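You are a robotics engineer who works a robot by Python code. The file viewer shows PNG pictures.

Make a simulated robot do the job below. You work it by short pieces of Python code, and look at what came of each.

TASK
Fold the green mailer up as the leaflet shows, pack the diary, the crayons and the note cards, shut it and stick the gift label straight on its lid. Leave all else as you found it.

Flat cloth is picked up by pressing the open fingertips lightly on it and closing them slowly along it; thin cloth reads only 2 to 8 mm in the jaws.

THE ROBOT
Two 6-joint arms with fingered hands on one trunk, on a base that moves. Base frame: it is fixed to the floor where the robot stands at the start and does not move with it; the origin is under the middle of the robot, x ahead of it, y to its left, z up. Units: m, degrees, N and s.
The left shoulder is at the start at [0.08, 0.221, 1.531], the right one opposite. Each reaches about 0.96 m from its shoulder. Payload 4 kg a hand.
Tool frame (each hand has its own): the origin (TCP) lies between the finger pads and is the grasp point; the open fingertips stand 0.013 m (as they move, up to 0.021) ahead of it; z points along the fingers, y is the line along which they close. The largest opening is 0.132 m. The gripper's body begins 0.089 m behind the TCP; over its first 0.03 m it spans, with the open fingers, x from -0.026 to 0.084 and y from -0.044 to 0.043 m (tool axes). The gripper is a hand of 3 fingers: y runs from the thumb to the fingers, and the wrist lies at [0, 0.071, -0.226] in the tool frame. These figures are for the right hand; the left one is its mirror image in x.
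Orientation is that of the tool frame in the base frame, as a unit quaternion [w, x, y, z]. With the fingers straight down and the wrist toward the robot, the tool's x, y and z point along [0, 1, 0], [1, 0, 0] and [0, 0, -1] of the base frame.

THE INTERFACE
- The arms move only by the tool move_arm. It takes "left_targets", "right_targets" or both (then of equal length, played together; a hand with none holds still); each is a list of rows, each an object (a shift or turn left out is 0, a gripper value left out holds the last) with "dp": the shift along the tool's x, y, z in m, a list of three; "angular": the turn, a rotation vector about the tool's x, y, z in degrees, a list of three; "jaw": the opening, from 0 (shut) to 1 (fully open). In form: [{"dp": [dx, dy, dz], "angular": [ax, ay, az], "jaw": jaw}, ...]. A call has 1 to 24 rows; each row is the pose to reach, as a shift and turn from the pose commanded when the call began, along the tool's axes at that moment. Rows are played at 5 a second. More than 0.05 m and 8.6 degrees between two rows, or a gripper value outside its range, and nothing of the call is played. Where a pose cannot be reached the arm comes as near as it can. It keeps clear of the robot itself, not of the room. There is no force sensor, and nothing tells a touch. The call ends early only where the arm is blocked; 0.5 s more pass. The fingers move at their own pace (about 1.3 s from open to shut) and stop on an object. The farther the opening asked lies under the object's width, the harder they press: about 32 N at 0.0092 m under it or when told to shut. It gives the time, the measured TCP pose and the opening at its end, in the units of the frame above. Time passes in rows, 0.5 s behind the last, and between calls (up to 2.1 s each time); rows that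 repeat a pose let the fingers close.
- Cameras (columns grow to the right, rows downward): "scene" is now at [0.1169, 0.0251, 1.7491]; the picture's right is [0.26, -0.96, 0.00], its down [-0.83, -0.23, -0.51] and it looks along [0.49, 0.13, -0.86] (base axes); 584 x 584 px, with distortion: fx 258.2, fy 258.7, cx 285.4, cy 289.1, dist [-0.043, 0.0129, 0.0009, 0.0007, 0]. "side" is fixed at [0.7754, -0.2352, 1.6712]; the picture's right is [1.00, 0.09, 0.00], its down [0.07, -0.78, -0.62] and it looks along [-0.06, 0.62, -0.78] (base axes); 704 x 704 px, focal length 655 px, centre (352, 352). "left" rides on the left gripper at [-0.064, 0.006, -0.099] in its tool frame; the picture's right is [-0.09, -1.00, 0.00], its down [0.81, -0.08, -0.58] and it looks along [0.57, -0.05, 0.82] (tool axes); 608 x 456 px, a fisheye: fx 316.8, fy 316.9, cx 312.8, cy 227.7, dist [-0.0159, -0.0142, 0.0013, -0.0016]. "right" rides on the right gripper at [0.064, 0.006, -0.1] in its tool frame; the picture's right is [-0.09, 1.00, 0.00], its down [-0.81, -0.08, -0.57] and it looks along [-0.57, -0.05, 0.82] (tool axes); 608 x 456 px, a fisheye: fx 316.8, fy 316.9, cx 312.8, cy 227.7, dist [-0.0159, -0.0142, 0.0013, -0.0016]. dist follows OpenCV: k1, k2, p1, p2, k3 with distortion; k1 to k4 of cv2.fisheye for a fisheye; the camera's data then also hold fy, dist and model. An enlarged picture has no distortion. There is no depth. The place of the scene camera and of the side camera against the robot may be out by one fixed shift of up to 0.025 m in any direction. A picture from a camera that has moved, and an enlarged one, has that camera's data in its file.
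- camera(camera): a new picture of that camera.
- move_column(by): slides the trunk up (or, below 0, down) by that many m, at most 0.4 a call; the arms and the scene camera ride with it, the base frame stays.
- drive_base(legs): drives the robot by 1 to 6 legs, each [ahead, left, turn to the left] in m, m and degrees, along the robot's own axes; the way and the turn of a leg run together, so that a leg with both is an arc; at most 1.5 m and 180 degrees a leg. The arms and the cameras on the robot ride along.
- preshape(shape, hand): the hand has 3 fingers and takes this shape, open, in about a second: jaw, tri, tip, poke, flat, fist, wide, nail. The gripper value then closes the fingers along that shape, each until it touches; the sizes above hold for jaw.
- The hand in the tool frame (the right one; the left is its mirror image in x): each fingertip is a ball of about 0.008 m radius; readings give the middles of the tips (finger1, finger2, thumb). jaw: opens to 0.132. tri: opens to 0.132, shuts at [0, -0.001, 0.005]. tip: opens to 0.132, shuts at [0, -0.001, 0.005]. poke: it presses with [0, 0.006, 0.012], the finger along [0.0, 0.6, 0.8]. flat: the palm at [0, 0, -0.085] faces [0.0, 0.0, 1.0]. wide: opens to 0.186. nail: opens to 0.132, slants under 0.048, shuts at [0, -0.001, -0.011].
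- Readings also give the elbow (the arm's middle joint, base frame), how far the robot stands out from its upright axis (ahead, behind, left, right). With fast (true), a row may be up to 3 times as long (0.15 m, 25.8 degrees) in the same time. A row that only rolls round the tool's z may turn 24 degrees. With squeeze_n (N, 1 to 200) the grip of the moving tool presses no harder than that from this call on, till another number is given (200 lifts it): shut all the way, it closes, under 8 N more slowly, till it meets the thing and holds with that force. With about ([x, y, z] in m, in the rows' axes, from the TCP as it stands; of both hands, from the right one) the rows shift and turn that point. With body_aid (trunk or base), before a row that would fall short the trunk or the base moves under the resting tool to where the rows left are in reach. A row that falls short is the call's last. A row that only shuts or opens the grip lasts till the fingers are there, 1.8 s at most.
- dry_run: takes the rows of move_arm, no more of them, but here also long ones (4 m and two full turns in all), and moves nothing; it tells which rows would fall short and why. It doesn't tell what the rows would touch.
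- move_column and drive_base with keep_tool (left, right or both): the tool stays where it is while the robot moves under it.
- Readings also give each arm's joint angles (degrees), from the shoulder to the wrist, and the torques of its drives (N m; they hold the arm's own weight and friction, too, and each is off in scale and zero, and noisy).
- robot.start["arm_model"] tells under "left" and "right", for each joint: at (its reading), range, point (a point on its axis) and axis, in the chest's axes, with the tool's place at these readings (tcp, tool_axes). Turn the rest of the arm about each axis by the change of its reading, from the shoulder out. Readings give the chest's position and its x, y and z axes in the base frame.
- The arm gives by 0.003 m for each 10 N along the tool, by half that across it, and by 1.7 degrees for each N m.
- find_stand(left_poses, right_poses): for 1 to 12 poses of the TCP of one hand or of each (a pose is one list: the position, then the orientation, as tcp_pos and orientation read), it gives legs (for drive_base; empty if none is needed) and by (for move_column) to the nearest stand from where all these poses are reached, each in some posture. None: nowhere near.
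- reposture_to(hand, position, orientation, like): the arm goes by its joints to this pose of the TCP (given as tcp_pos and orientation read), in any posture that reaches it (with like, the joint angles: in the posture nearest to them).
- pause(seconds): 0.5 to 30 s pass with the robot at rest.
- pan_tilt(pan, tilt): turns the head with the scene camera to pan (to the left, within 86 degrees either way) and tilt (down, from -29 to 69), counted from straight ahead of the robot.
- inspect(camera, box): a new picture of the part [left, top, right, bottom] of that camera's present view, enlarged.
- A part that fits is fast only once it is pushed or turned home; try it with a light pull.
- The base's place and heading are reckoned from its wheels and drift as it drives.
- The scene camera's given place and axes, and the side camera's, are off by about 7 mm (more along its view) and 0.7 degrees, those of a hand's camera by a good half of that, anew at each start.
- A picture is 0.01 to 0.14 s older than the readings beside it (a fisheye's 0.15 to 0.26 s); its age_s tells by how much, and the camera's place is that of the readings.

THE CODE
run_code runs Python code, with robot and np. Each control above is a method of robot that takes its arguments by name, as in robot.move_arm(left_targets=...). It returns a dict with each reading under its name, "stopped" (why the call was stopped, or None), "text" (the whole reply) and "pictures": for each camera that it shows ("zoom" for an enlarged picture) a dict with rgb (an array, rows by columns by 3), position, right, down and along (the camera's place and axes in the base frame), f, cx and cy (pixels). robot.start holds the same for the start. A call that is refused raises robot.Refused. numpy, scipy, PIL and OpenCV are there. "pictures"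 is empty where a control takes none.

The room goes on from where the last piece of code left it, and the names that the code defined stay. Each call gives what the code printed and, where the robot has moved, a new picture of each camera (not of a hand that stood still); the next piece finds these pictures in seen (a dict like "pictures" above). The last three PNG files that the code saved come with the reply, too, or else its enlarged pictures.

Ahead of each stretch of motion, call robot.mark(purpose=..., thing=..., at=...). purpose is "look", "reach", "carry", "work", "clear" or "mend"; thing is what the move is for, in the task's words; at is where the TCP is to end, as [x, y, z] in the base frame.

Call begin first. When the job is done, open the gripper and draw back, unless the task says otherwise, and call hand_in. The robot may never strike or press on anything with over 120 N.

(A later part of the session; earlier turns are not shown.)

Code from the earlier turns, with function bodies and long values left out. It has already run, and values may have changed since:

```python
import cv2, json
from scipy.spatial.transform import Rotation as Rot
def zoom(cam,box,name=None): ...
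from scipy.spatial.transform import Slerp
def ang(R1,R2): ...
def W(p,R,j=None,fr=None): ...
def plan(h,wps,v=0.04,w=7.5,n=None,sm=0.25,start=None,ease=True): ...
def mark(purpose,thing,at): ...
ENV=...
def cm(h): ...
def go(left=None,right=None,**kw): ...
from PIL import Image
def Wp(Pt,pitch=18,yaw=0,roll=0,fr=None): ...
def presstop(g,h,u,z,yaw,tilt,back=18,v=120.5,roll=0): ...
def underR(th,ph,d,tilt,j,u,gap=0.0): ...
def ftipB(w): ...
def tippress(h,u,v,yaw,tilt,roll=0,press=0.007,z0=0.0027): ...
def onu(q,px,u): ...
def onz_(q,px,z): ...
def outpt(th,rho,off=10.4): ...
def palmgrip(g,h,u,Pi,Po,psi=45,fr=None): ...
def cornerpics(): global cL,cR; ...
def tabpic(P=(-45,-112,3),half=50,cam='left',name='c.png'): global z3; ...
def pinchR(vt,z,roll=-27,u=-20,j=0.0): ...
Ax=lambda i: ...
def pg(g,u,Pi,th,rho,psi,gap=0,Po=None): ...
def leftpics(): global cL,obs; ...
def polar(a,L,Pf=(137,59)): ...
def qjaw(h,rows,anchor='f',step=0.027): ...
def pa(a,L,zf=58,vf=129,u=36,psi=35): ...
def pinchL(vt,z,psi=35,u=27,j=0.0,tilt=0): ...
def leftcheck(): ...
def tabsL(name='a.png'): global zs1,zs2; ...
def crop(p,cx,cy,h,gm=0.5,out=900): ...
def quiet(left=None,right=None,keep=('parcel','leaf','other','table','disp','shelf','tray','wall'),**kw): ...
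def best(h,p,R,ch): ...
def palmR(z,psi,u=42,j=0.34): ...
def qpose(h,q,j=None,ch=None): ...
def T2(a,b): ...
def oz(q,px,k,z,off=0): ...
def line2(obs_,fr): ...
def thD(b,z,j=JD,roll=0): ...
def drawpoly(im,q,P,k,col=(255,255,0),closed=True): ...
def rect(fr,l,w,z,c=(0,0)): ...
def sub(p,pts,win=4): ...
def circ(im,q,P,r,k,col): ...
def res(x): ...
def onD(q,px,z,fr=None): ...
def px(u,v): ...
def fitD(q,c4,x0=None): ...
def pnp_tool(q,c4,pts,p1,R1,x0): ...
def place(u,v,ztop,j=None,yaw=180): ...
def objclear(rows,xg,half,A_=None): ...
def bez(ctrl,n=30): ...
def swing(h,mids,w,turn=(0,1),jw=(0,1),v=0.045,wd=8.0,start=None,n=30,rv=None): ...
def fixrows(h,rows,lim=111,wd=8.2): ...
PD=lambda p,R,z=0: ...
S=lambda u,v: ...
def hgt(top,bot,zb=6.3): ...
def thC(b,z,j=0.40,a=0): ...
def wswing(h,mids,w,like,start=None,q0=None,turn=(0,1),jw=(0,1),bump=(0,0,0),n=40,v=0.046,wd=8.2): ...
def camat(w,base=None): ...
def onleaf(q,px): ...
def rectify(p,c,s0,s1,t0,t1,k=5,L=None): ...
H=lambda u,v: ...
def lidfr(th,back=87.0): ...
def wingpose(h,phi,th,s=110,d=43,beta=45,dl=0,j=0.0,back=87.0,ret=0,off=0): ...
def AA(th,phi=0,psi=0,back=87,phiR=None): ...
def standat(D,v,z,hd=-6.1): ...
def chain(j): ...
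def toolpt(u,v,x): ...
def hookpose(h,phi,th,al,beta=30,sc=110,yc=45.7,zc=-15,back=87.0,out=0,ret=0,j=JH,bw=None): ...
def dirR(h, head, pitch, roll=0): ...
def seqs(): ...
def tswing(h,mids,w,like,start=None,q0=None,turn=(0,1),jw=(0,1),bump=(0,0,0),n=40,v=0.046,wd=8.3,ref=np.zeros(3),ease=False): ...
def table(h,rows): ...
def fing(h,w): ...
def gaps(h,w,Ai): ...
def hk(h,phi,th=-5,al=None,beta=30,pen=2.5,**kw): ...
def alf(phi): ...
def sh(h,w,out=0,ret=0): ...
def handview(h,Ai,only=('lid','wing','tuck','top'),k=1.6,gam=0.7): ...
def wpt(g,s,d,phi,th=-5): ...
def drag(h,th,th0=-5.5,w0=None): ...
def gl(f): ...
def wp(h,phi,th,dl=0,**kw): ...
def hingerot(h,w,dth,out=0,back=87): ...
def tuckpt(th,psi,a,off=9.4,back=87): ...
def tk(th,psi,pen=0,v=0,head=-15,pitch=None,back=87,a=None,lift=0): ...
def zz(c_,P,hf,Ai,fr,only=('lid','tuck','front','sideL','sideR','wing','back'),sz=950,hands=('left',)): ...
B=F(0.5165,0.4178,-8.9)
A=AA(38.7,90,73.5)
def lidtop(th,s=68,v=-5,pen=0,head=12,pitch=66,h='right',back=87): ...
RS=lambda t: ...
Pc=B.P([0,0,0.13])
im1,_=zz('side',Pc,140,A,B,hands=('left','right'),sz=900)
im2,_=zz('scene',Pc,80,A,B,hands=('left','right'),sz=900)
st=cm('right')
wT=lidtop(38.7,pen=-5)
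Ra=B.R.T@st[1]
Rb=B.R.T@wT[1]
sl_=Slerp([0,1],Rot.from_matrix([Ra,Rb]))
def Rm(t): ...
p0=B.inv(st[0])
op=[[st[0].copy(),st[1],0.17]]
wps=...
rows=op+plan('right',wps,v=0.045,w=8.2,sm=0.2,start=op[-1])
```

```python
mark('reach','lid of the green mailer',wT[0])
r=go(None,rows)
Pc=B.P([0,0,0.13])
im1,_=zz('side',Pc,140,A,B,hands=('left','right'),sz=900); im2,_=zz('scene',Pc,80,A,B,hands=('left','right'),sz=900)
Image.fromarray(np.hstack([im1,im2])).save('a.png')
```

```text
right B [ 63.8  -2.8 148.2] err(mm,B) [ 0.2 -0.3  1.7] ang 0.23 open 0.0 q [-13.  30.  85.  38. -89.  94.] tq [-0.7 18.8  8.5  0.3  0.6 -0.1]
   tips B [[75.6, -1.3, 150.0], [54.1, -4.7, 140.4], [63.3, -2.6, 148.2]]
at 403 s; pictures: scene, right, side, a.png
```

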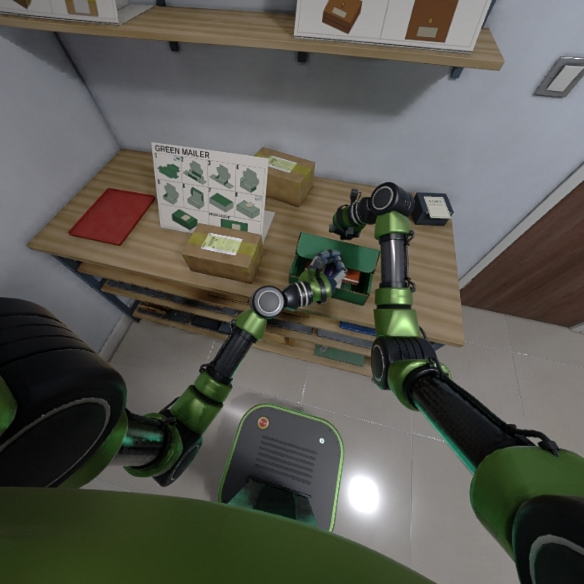

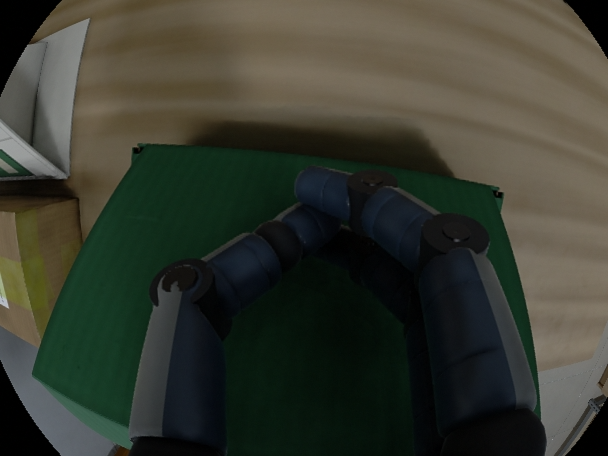

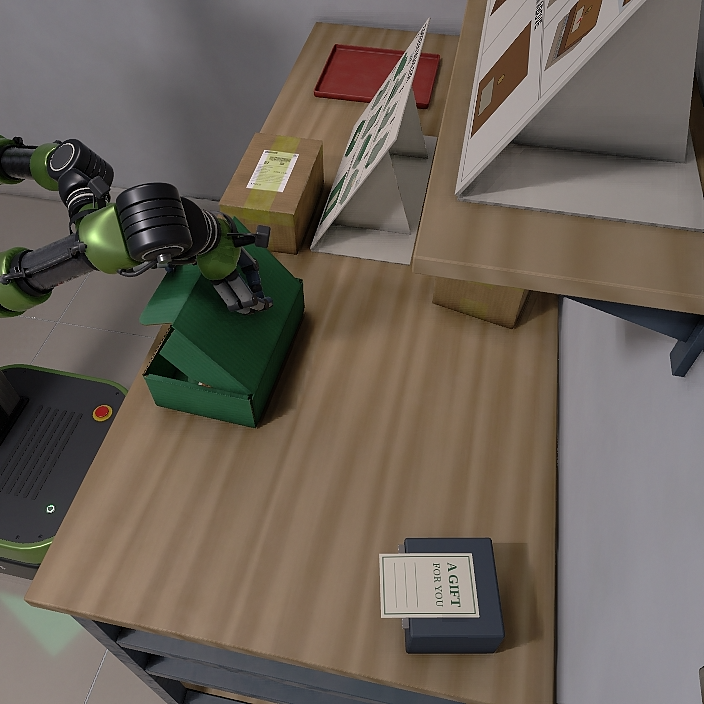

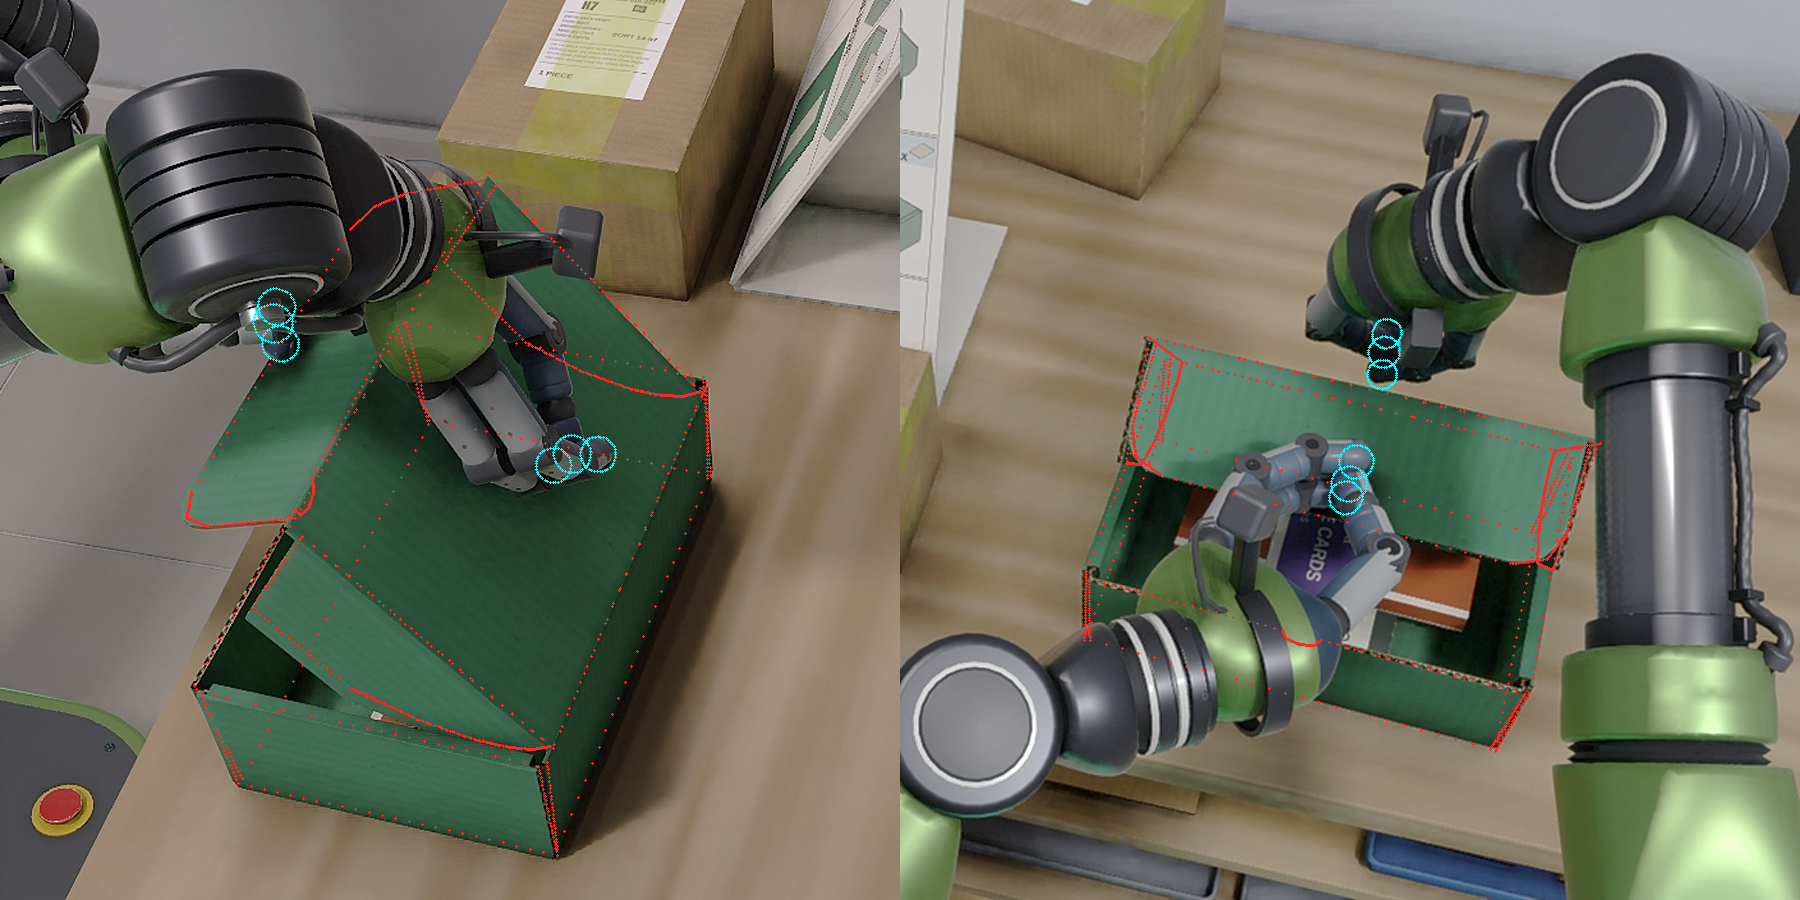

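```python
LF=np.array([0.012,0.0005,0.003])
seq=[(39.5,74.5,58.5,0.5),(42,78,58,2.0),(45.5,83,57,2.5),(49,88.5,56,2.5),(52.5,94,55,2.5),(55.5,98.5,54,2.5),(58,101.5,53,2.5),(59.5,102.5,52.5,2.5)]
L=[tk(th,ps,pen=1.8,a=a) for th,ps,a,pn in seq]; Rr=[lidtop(th,pen=pn) for th,ps,a,pn in seq]
print((B.inv(cm('left')[0])*1000).round(1),(B.inv(tk(38.7,73.5,pen=1.8,a=59)[0])*1000).round(1))
table('left',L); table('right',Rr)
for th,ps,a,pn in seq: print(th,ps,tuckpt(th,ps,69.5,1.4).round(1))
quiet(L,Rr,keep=('lid','tuck','wing','side','front','other','parcel','leaf','shelf'),thr=0.008,A_=lambda i:AA(seq[i][0],90,seq[i][1]))
```

```text
[-71.1  -3.3 196.3] [-7.330e+01 -1.000e-01  1.983e+02]
[-74.  -0. 195.] [-17. -13. 117.  66. -45.  32.] 83 0.0
[-77.  -0. 185.] [-17. -13. 117.  66. -45.  32.] 82 0.0
[-79.  -0. 171.] [-17. -13. 115.  67. -45.  32.] 80 0.0
[-79.  -0. 158.] [-17. -13. 114.  67. -45.  32.] 79 0.0
[-78.  -0. 145.] [-17. -13. 113.  66. -45.  32.] 78 0.0
[-77.  -0. 134.] [-17. -13. 111.  66. -45.  32.] 76 0.0
[-76.  -1. 127.] [-17. -13. 110.  66. -45.  32.] 76 0.0
[-75.  -1. 123.] [-17. -13. 110.  66. -45.  32.] 75 0.0
[ 58.  -2. 143.] [-14.  29.  86.  38. -88.  93.] 24 0.0
[ 55.  -2. 140.] [-14.  29.  86.  38. -88.  93.] 24 0.0
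[ 51.  -2. 137.] [-14.  28.  87.  38. -88.  94.] 24 0.0
[ 48.  -2. 134.] [-14.  27.  87.  38. -88.  94.] 24 0.0
[ 45.  -2. 131.] [-14.  27.  88.  38. -88.  93.] 24 0.0
[ 43.  -2. 129.] [-14.  26.  88.  38. -88.  93.] 24 0.0
[ 41.  -2. 126.] [-14.  26.  88.  38. -87.  93.] 24 0.0
[ 40.  -2. 125.] [-14.  26.  88.  38. -87.  93.] 24 0.0
39.5 74.5 [-80.1   0.  172.9]
42 78 [-82.2   0.  161.8]
45.5 83 [-83.6   0.  146.4]
49 88.5 [-82.9   0.  131.1]
52.5 94 [-80.6   0.  116.7]
55.5 98.5 [-77.7   0.  105.3]
58 101.5 [-75.5   0.   96.7]
59.5 102.5 [-74.8   0.   92.1]
left 8 rows; min margin 30 err 0.0 min elbow 110.0 max step 3.0 end [-17. -13. 110.  66. -45.  32.]
right 8 rows; min margin 27 err 0.0 min elbow 86.0 max step 1.0 end [-14.  26.  88.  38. -87.  93.]
  near {'l:ttip/tuck': (-1, 7), 'l:fing/tuck': (0, 0), 'l:ftip/tuck': (-6, 6), 'r:fing/lid': (3, 1), 'r:ftip/lid': (-3, 4), 'r:ttip/lid': (5, 3)}
at 403 s; pictures: scene, side
```

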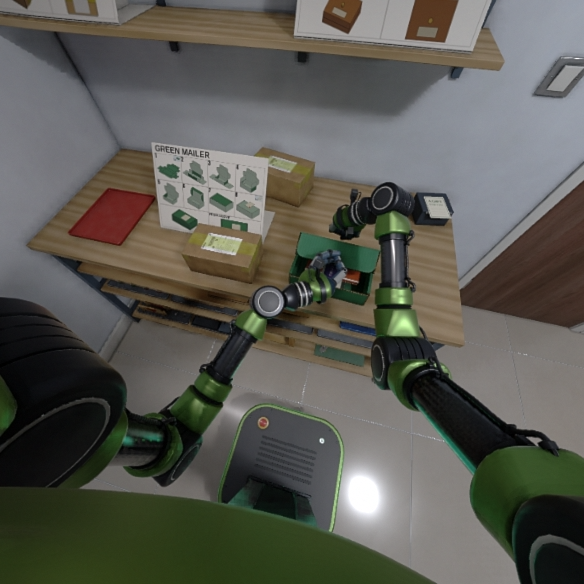

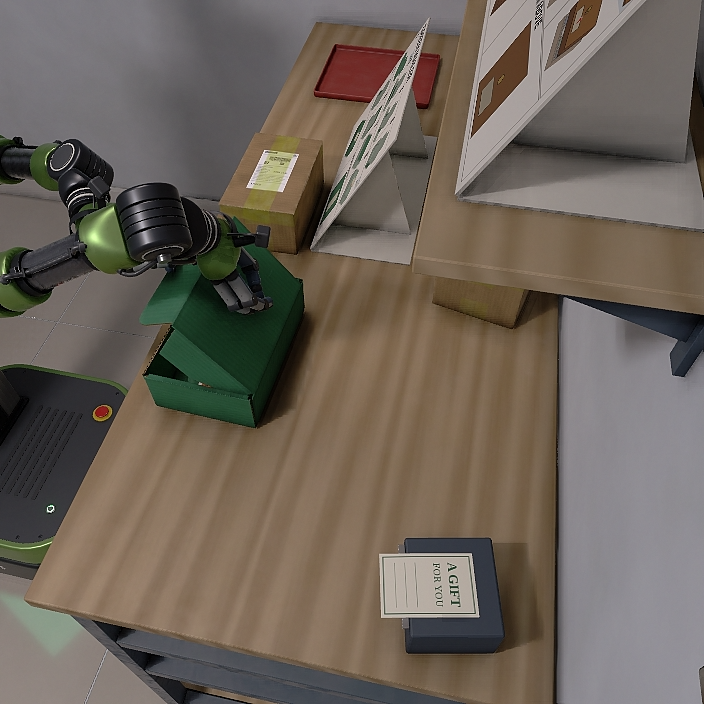

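```python
L=[tk(th,ps,pen=pl,a=a,v=-3) for (th,ps,a,pn),pl in zip(seq,[4,3.6,3.2,3,2.6,2.3,2,2])]
mark('work','lid and tuck flap of the green mailer',L[-1][0])
r=go(L,Rr)
A=AA(59.5,90,102.5)
Pc=B.P([0,0,0.10])
im1,_=zz('side',Pc,130,A,B,hands=('left','right'),sz=900); im2,_=zz('scene',Pc,70,A,B,hands=('left','right'),sz=900)
Image.fromarray(np.hstack([im1,im2])).save('a.png')
```

```text
left B [-75.9  -3.9 123.6] err(mm,B) [-0.7 -0.4  1.1] ang 0.51 open 0.0 q [-18. -12. 110.  66. -45.  32.] tq [ 3.8  6.4  9.3  0.3  0.6 -0.1]
   tips B [[-70.1, -5.0, 134.8], [-76.6, -4.0, 111.6], [-76.0, -4.0, 123.6]]
right B [ 41.   -1.6 124.9] err(mm,B) [1.2 0.9 0. ] ang 0.14 open 0.0 q [-14.  26.  88.  38. -87.  93.] tq [-1.6 14.5  7.5  0.4 -0.2  0.2]
   tips B [[52.8, -0.1, 126.8], [31.4, -3.5, 117.0], [40.5, -1.4, 124.9]]
at 405 s; pictures: scene, right, left, side, a.png
```

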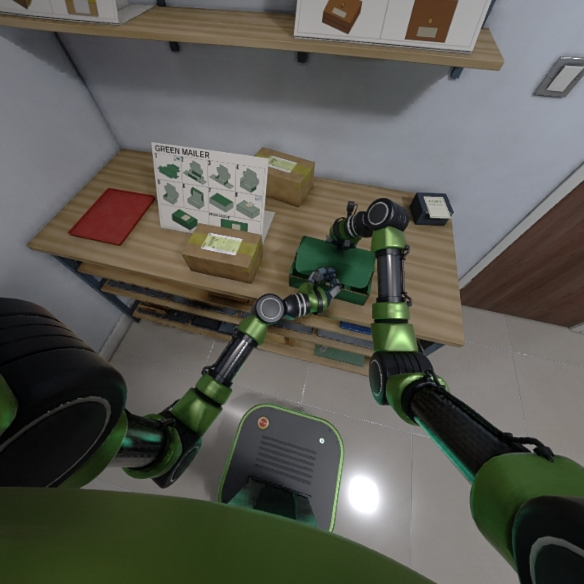

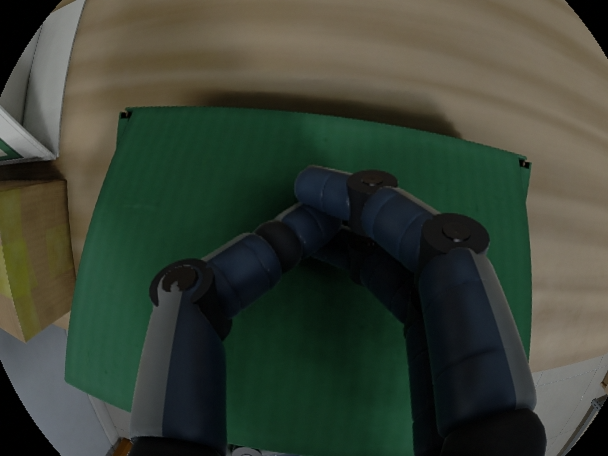

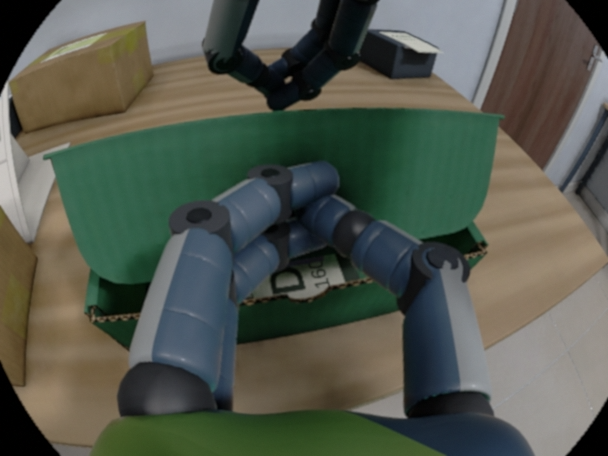

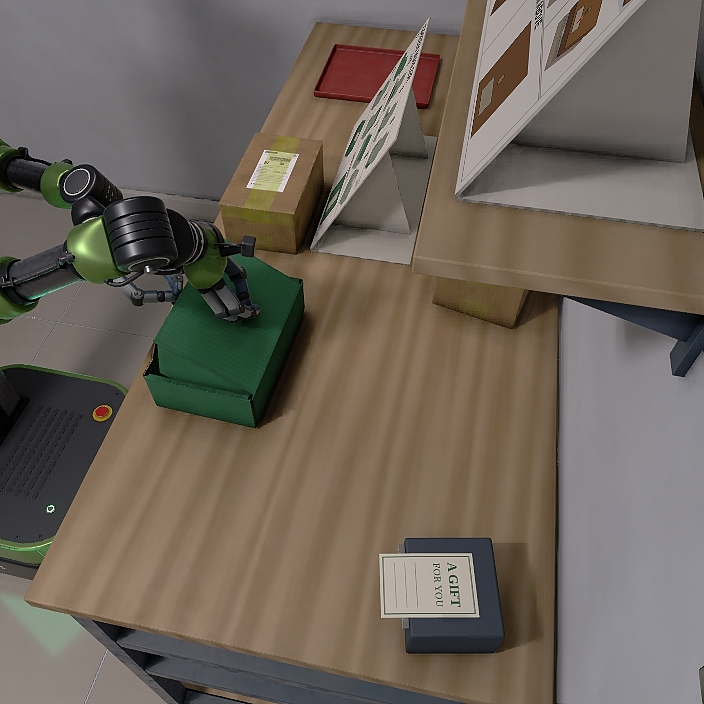

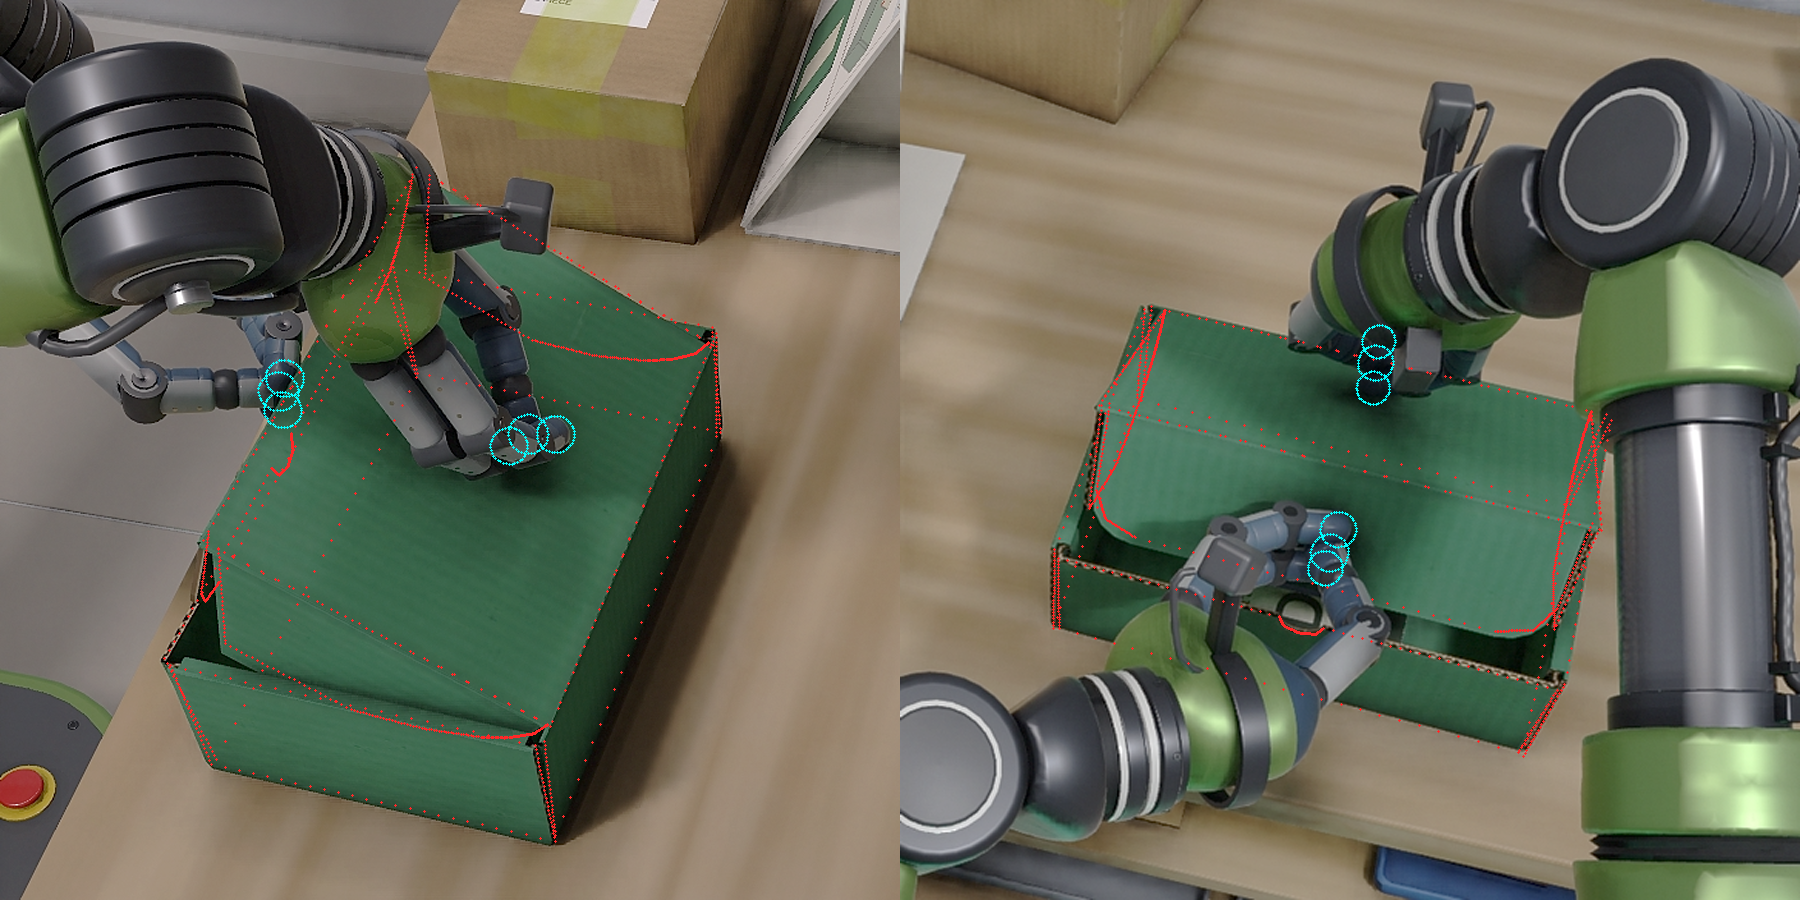

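```python
ths=[62,64.5,67,69,71.5,74.5,78,81.5,85,88,90,91]
pns=[2.6,2.8,3,3.8,4,4,4.2,4.5,5,5.5,6,6]
pss=[102,101,100,98,93,90,88,87,86,86,86,86]
Rr=[lidtop(th,pen=pn) for th,pn in zip(ths,pns)]
L=[tk(62,102,pen=2,a=52,v=-3),tk(64.5,101,pen=2,a=51,v=-3),tk(67,100,pen=2,a=49,v=-3),tk(69,98,pen=2,a=43.5,v=-3),tk(71.5,93,pen=1,a=37,v=-3)]
pl=B.inv(L[-1][0]); RL=B.R.T@L[-1][1]
L+=plan('left',[W(pl+[-0.030,0.008,0.010],RL,0.0),W(pl+[-0.050,0.030,0.045],RL,0.0)],n=5,start=L[-1],ease=True)
table('left',L); table('right',Rr)
for th,ps in zip(ths,pss): print(th,ps,tuckpt(th,ps,69.5,1.4).round(1))
quiet(L,Rr,keep=('lid','tuck','wing','side','front','other','parcel','leaf','shelf'),thr=0.008,A_=lambda i:AA(ths[i],90,pss[i]))
```

```text
[-77.  -4. 116.] [-18. -13. 109.  66. -44.  32.] 75 0.0
[-78.  -4. 110.] [-18. -13. 108.  67. -44.  31.] 75 0.0
[-79.  -4. 105.] [-18. -13. 108.  67. -44.  30.] 74 0.0
[-80.  -4. 106.] [-18. -13. 108.  67. -44.  30.] 74 0.0
[-84.  -4. 106.] [-18. -14. 108.  68. -43.  30.] 75 0.0
[-91.  -2. 109.] [-18. -15. 109.  68. -43.  30.] 75 0.0
[-108.    4.  116.] [-18. -18. 113.  67. -44.  31.] 75 0.0
[-121.   13.  130.] [-17. -20. 117.  66. -46.  32.] 75 0.0
[-130.   23.  146.] [-15. -22. 121.  65. -48.  34.] 75 0.0
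[-134.   26.  151.] [-14. -22. 122.  65. -49.  35.] 75 0.0
[ 38.  -2. 122.] [-14.  25.  88.  38. -87.  93.] 24 0.0
[ 36.  -2. 120.] [-14.  25.  88.  38. -87.  93.] 24 0.0
[ 35.  -2. 117.] [-14.  25.  89.  38. -87.  93.] 24 0.0
[ 33.  -2. 114.] [-14.  24.  89.  38. -86.  93.] 24 0.0
[ 32.  -2. 111.] [-14.  24.  89.  38. -86.  93.] 24 0.0
[ 31.  -2. 108.] [-14.  24.  88.  38. -86.  92.] 24 0.0
[ 29.  -2. 104.] [-14.  23.  88.  38. -85.  92.] 24 0.0
[28. -2. 99.] [-14.  23.  88.  38. -85.  92.] 24 0.0
[28. -2. 95.] [-14.  23.  88.  38. -84.  91.] 24 0.0
[27. -2. 91.] [-15.  22.  87.  38. -84.  91.] 24 0.0
[27. -2. 88.] [-15.  22.  87.  38. -83.  91.] 24 0.0
[27. -2. 87.] [-15.  22.  87.  38. -83.  91.] 24 0.0
62 102 [-75.9   0.   85.3]
64.5 101 [-77.3   0.   78.5]
67 100 [-78.4   0.   71.7]
69 98 [-80.5   0.   66.6]
71.5 93 [-85.7   0.   60.8]
74.5 90 [-88.2   0.   52.8]
78 88 [-88.7   0.   42.9]
81.5 87 [-87.5   0.   32.5]
85 86 [-85.7   0.   22.3]
88 86 [-82.6   0.   13.4]
90 86 [-80.3   0.    7.6]
91 86 [-79.1   0.    4.7]
left 10 rows; min margin 25 err 0.0 min elbow 108.0 max step 4.0 end [-14. -22. 122.  65. -49.  35.]
right 12 rows; min margin 28 err 0.0 min elbow 87.0 max step 1.0 end [-15.  22.  87.  38. -83.  91.]
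  near {'l:ttip/tuck': (-2, 1), 'l:fing/tuck': (1, 0), 'l:ftip/tuck': (-7, 2), 'r:ttip/lid': (-3, 10), 'r:fing/lid': (1, 10), 'r:ftip/lid': (-8, 10), 'l:fing/lid': (8, 4), 'l:ftip/lid': (3, 5), 'r:thumb/lid': (8, 10)}
at 405 s; pictures: scene, side
```

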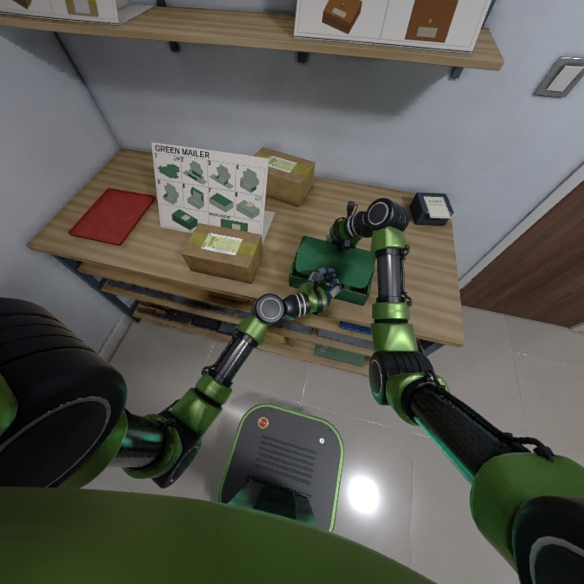

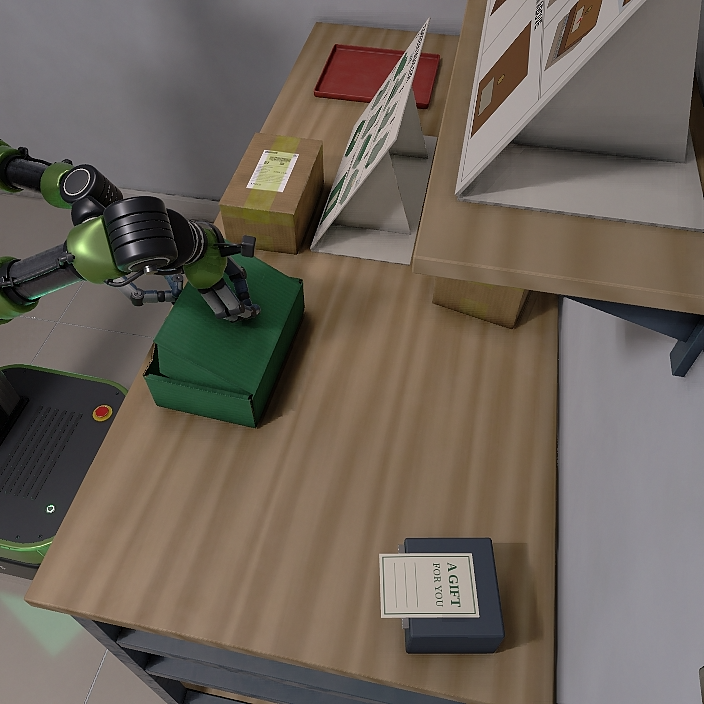

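```python
L=L[:5]; L+=plan('left',[W(pl+[-0.032,0.008,0.008],RL,0.0),W(pl+[-0.050,0.030,0.045],RL,0.0)],n=4,start=L[-1],ease=False)
mark('work','lid of the green mailer',Rr[-1][0])
r=go(L,Rr)
A=AA(91,90,86)
Pc=B.P([0,0,0.06])
im1,_=zz('side',Pc,115,A,B,hands=(),sz=900,only=()); im2,_=zz('scene',Pc,60,A,B,hands=(),sz=900,only=())
Image.fromarray(np.hstack([im1,im2])).save('a.png')
im1,_=zz('side',Pc,115,A,B,hands=('left','right'),sz=900); im2,_=zz('scene',Pc,60,A,B,hands=('left','right'),sz=900)
Image.fromarray(np.hstack([im1,im2])).save('b.png')
```

```text
left B [-134.8   26.5  151.9] err(mm,B) [-1.1  0.   0.5] ang 0.26 open 0.0 q [-14. -22. 123.  64. -49.  35.] tq [ 1.5  2.9 10.   0.8  0.4 -0. ]
   tips B [[-129.0, 25.3, 163.0], [-135.6, 26.4, 139.9], [-134.9, 26.4, 151.9]]
right B [28.7 -2.  91.3] err(mm,B) [1.8 0.5 4.7] ang 0.14 open 0.0 q [-14.  22.  87.  38. -84.  91.] tq [-1.5 11.7  4.9  0.2 -0.4  0.2]
   tips B [[40.5, -0.5, 93.2], [18.5, -4.0, 84.3], [28.2, -1.8, 91.3]]
at 407 s; pictures: scene, right, left, side, a.png, b.png
```

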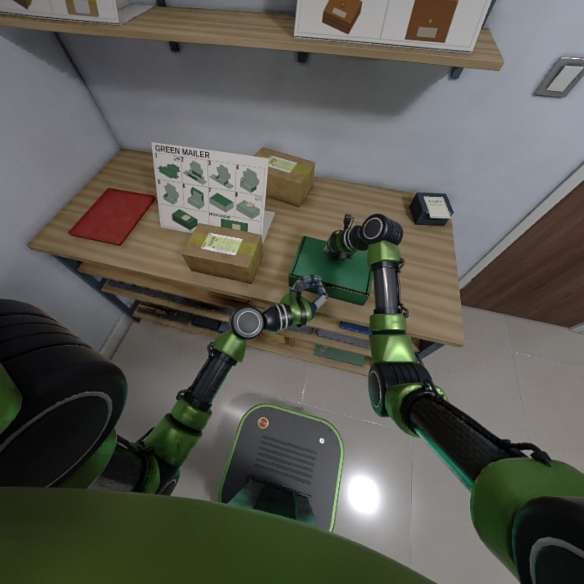

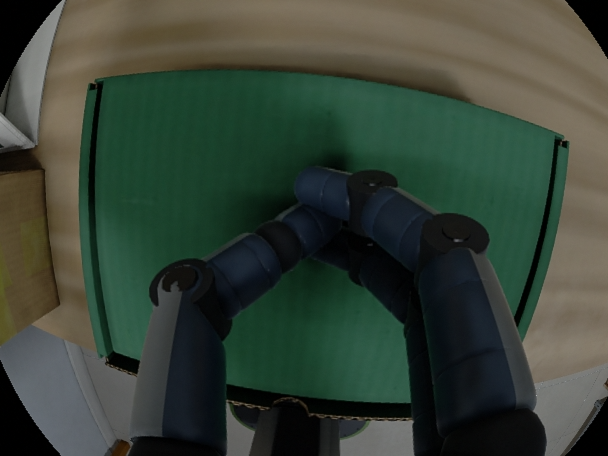

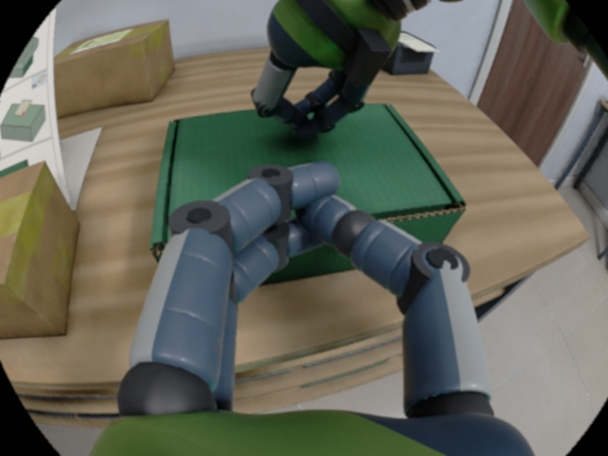

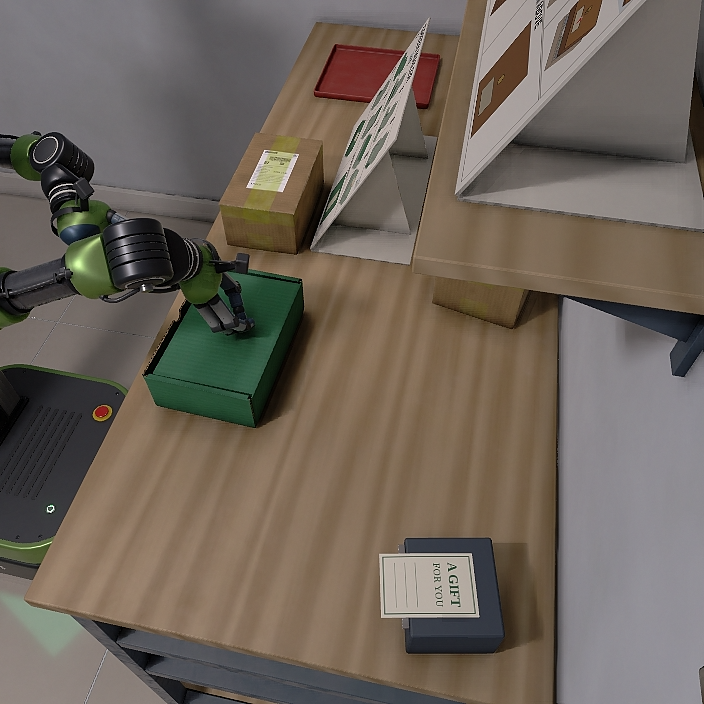

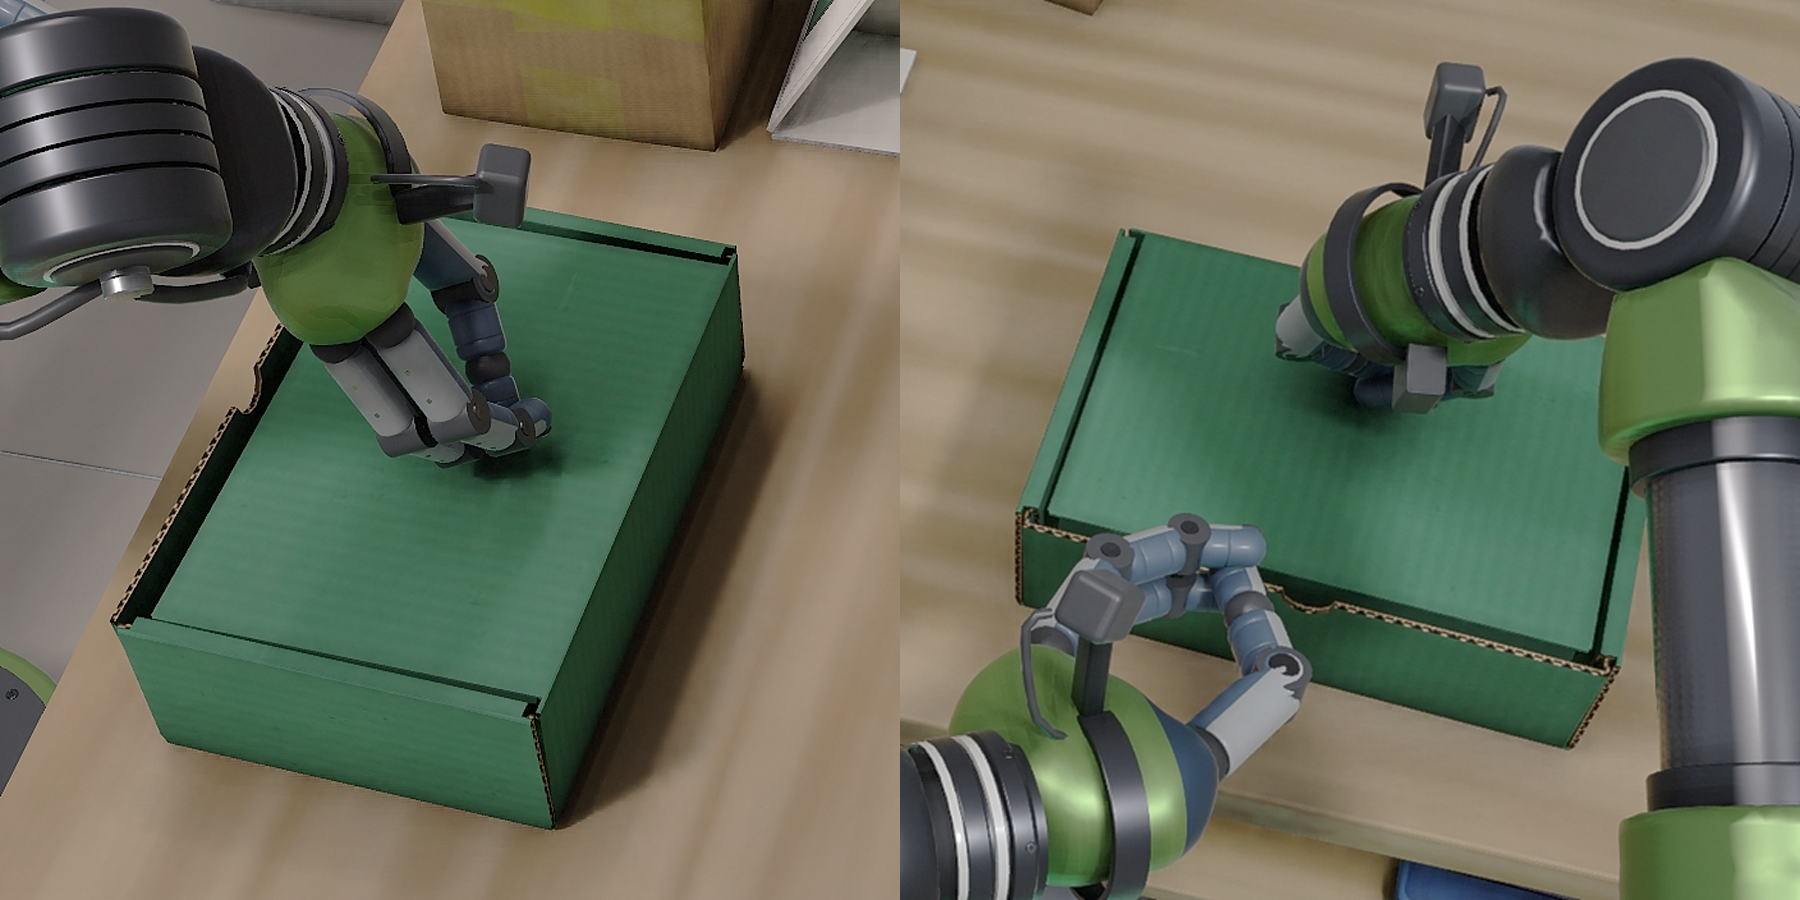

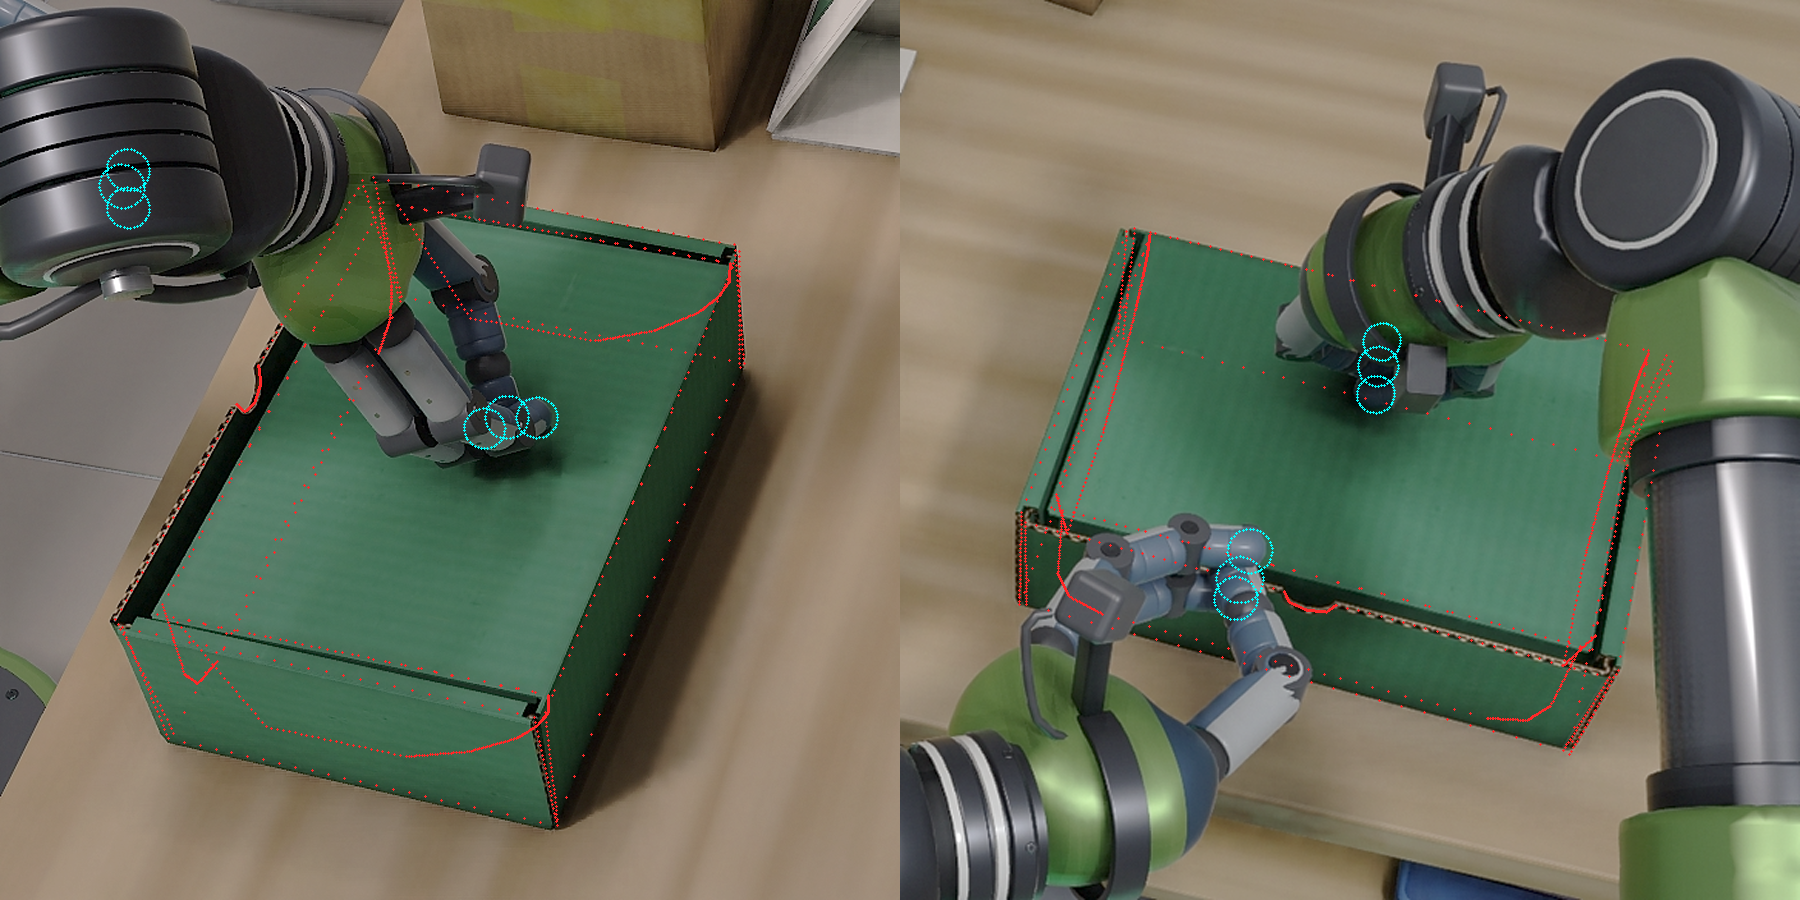

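```python
def big(p,sz=900,g=0.8): return cv2.resize(np.clip((p['rgb']/255.)**g*255,0,255).astype(np.uint8),(sz,int(sz*p['rgb'].shape[0]/p['rgb'].shape[1])),interpolation=cv2.INTER_CUBIC)
p1=zoom('scene',[145,130,275,260]); p2=zoom('side',[365,520,515,670]); p3=zoom('scene',[400,178,464,242])
Image.fromarray(big(p1,1200)).save('a.png'); Image.fromarray(np.hstack([big(p2),big(p3)])).save('b.png')
p4=zoom('scene',[195,195,275,245]); Image.fromarray(big(p4,1300)).save('c.png')
print(ENV)
```

```text
{'parcel': ((0.53, 0.8, 0.855), (0.08, 0.125, 0.055), -3), 'disp': ((0.872, 0.042, 0.838), (0.062, 0.066, 0.039), 5.5), 'label': ((0.835, 0.038, 0.876), (0.058, 0.04, 0.002), 5.5), 'shelf': ((0.98, 1.0, 1.325), (0.17, 0.9, 0.02), -6), 'parcel2': ((0.97, 0.69, 0.86), (0.08, 0.125, 0.06), -20)}
at 407 s; pictures: a.png, b.png, c.png
```

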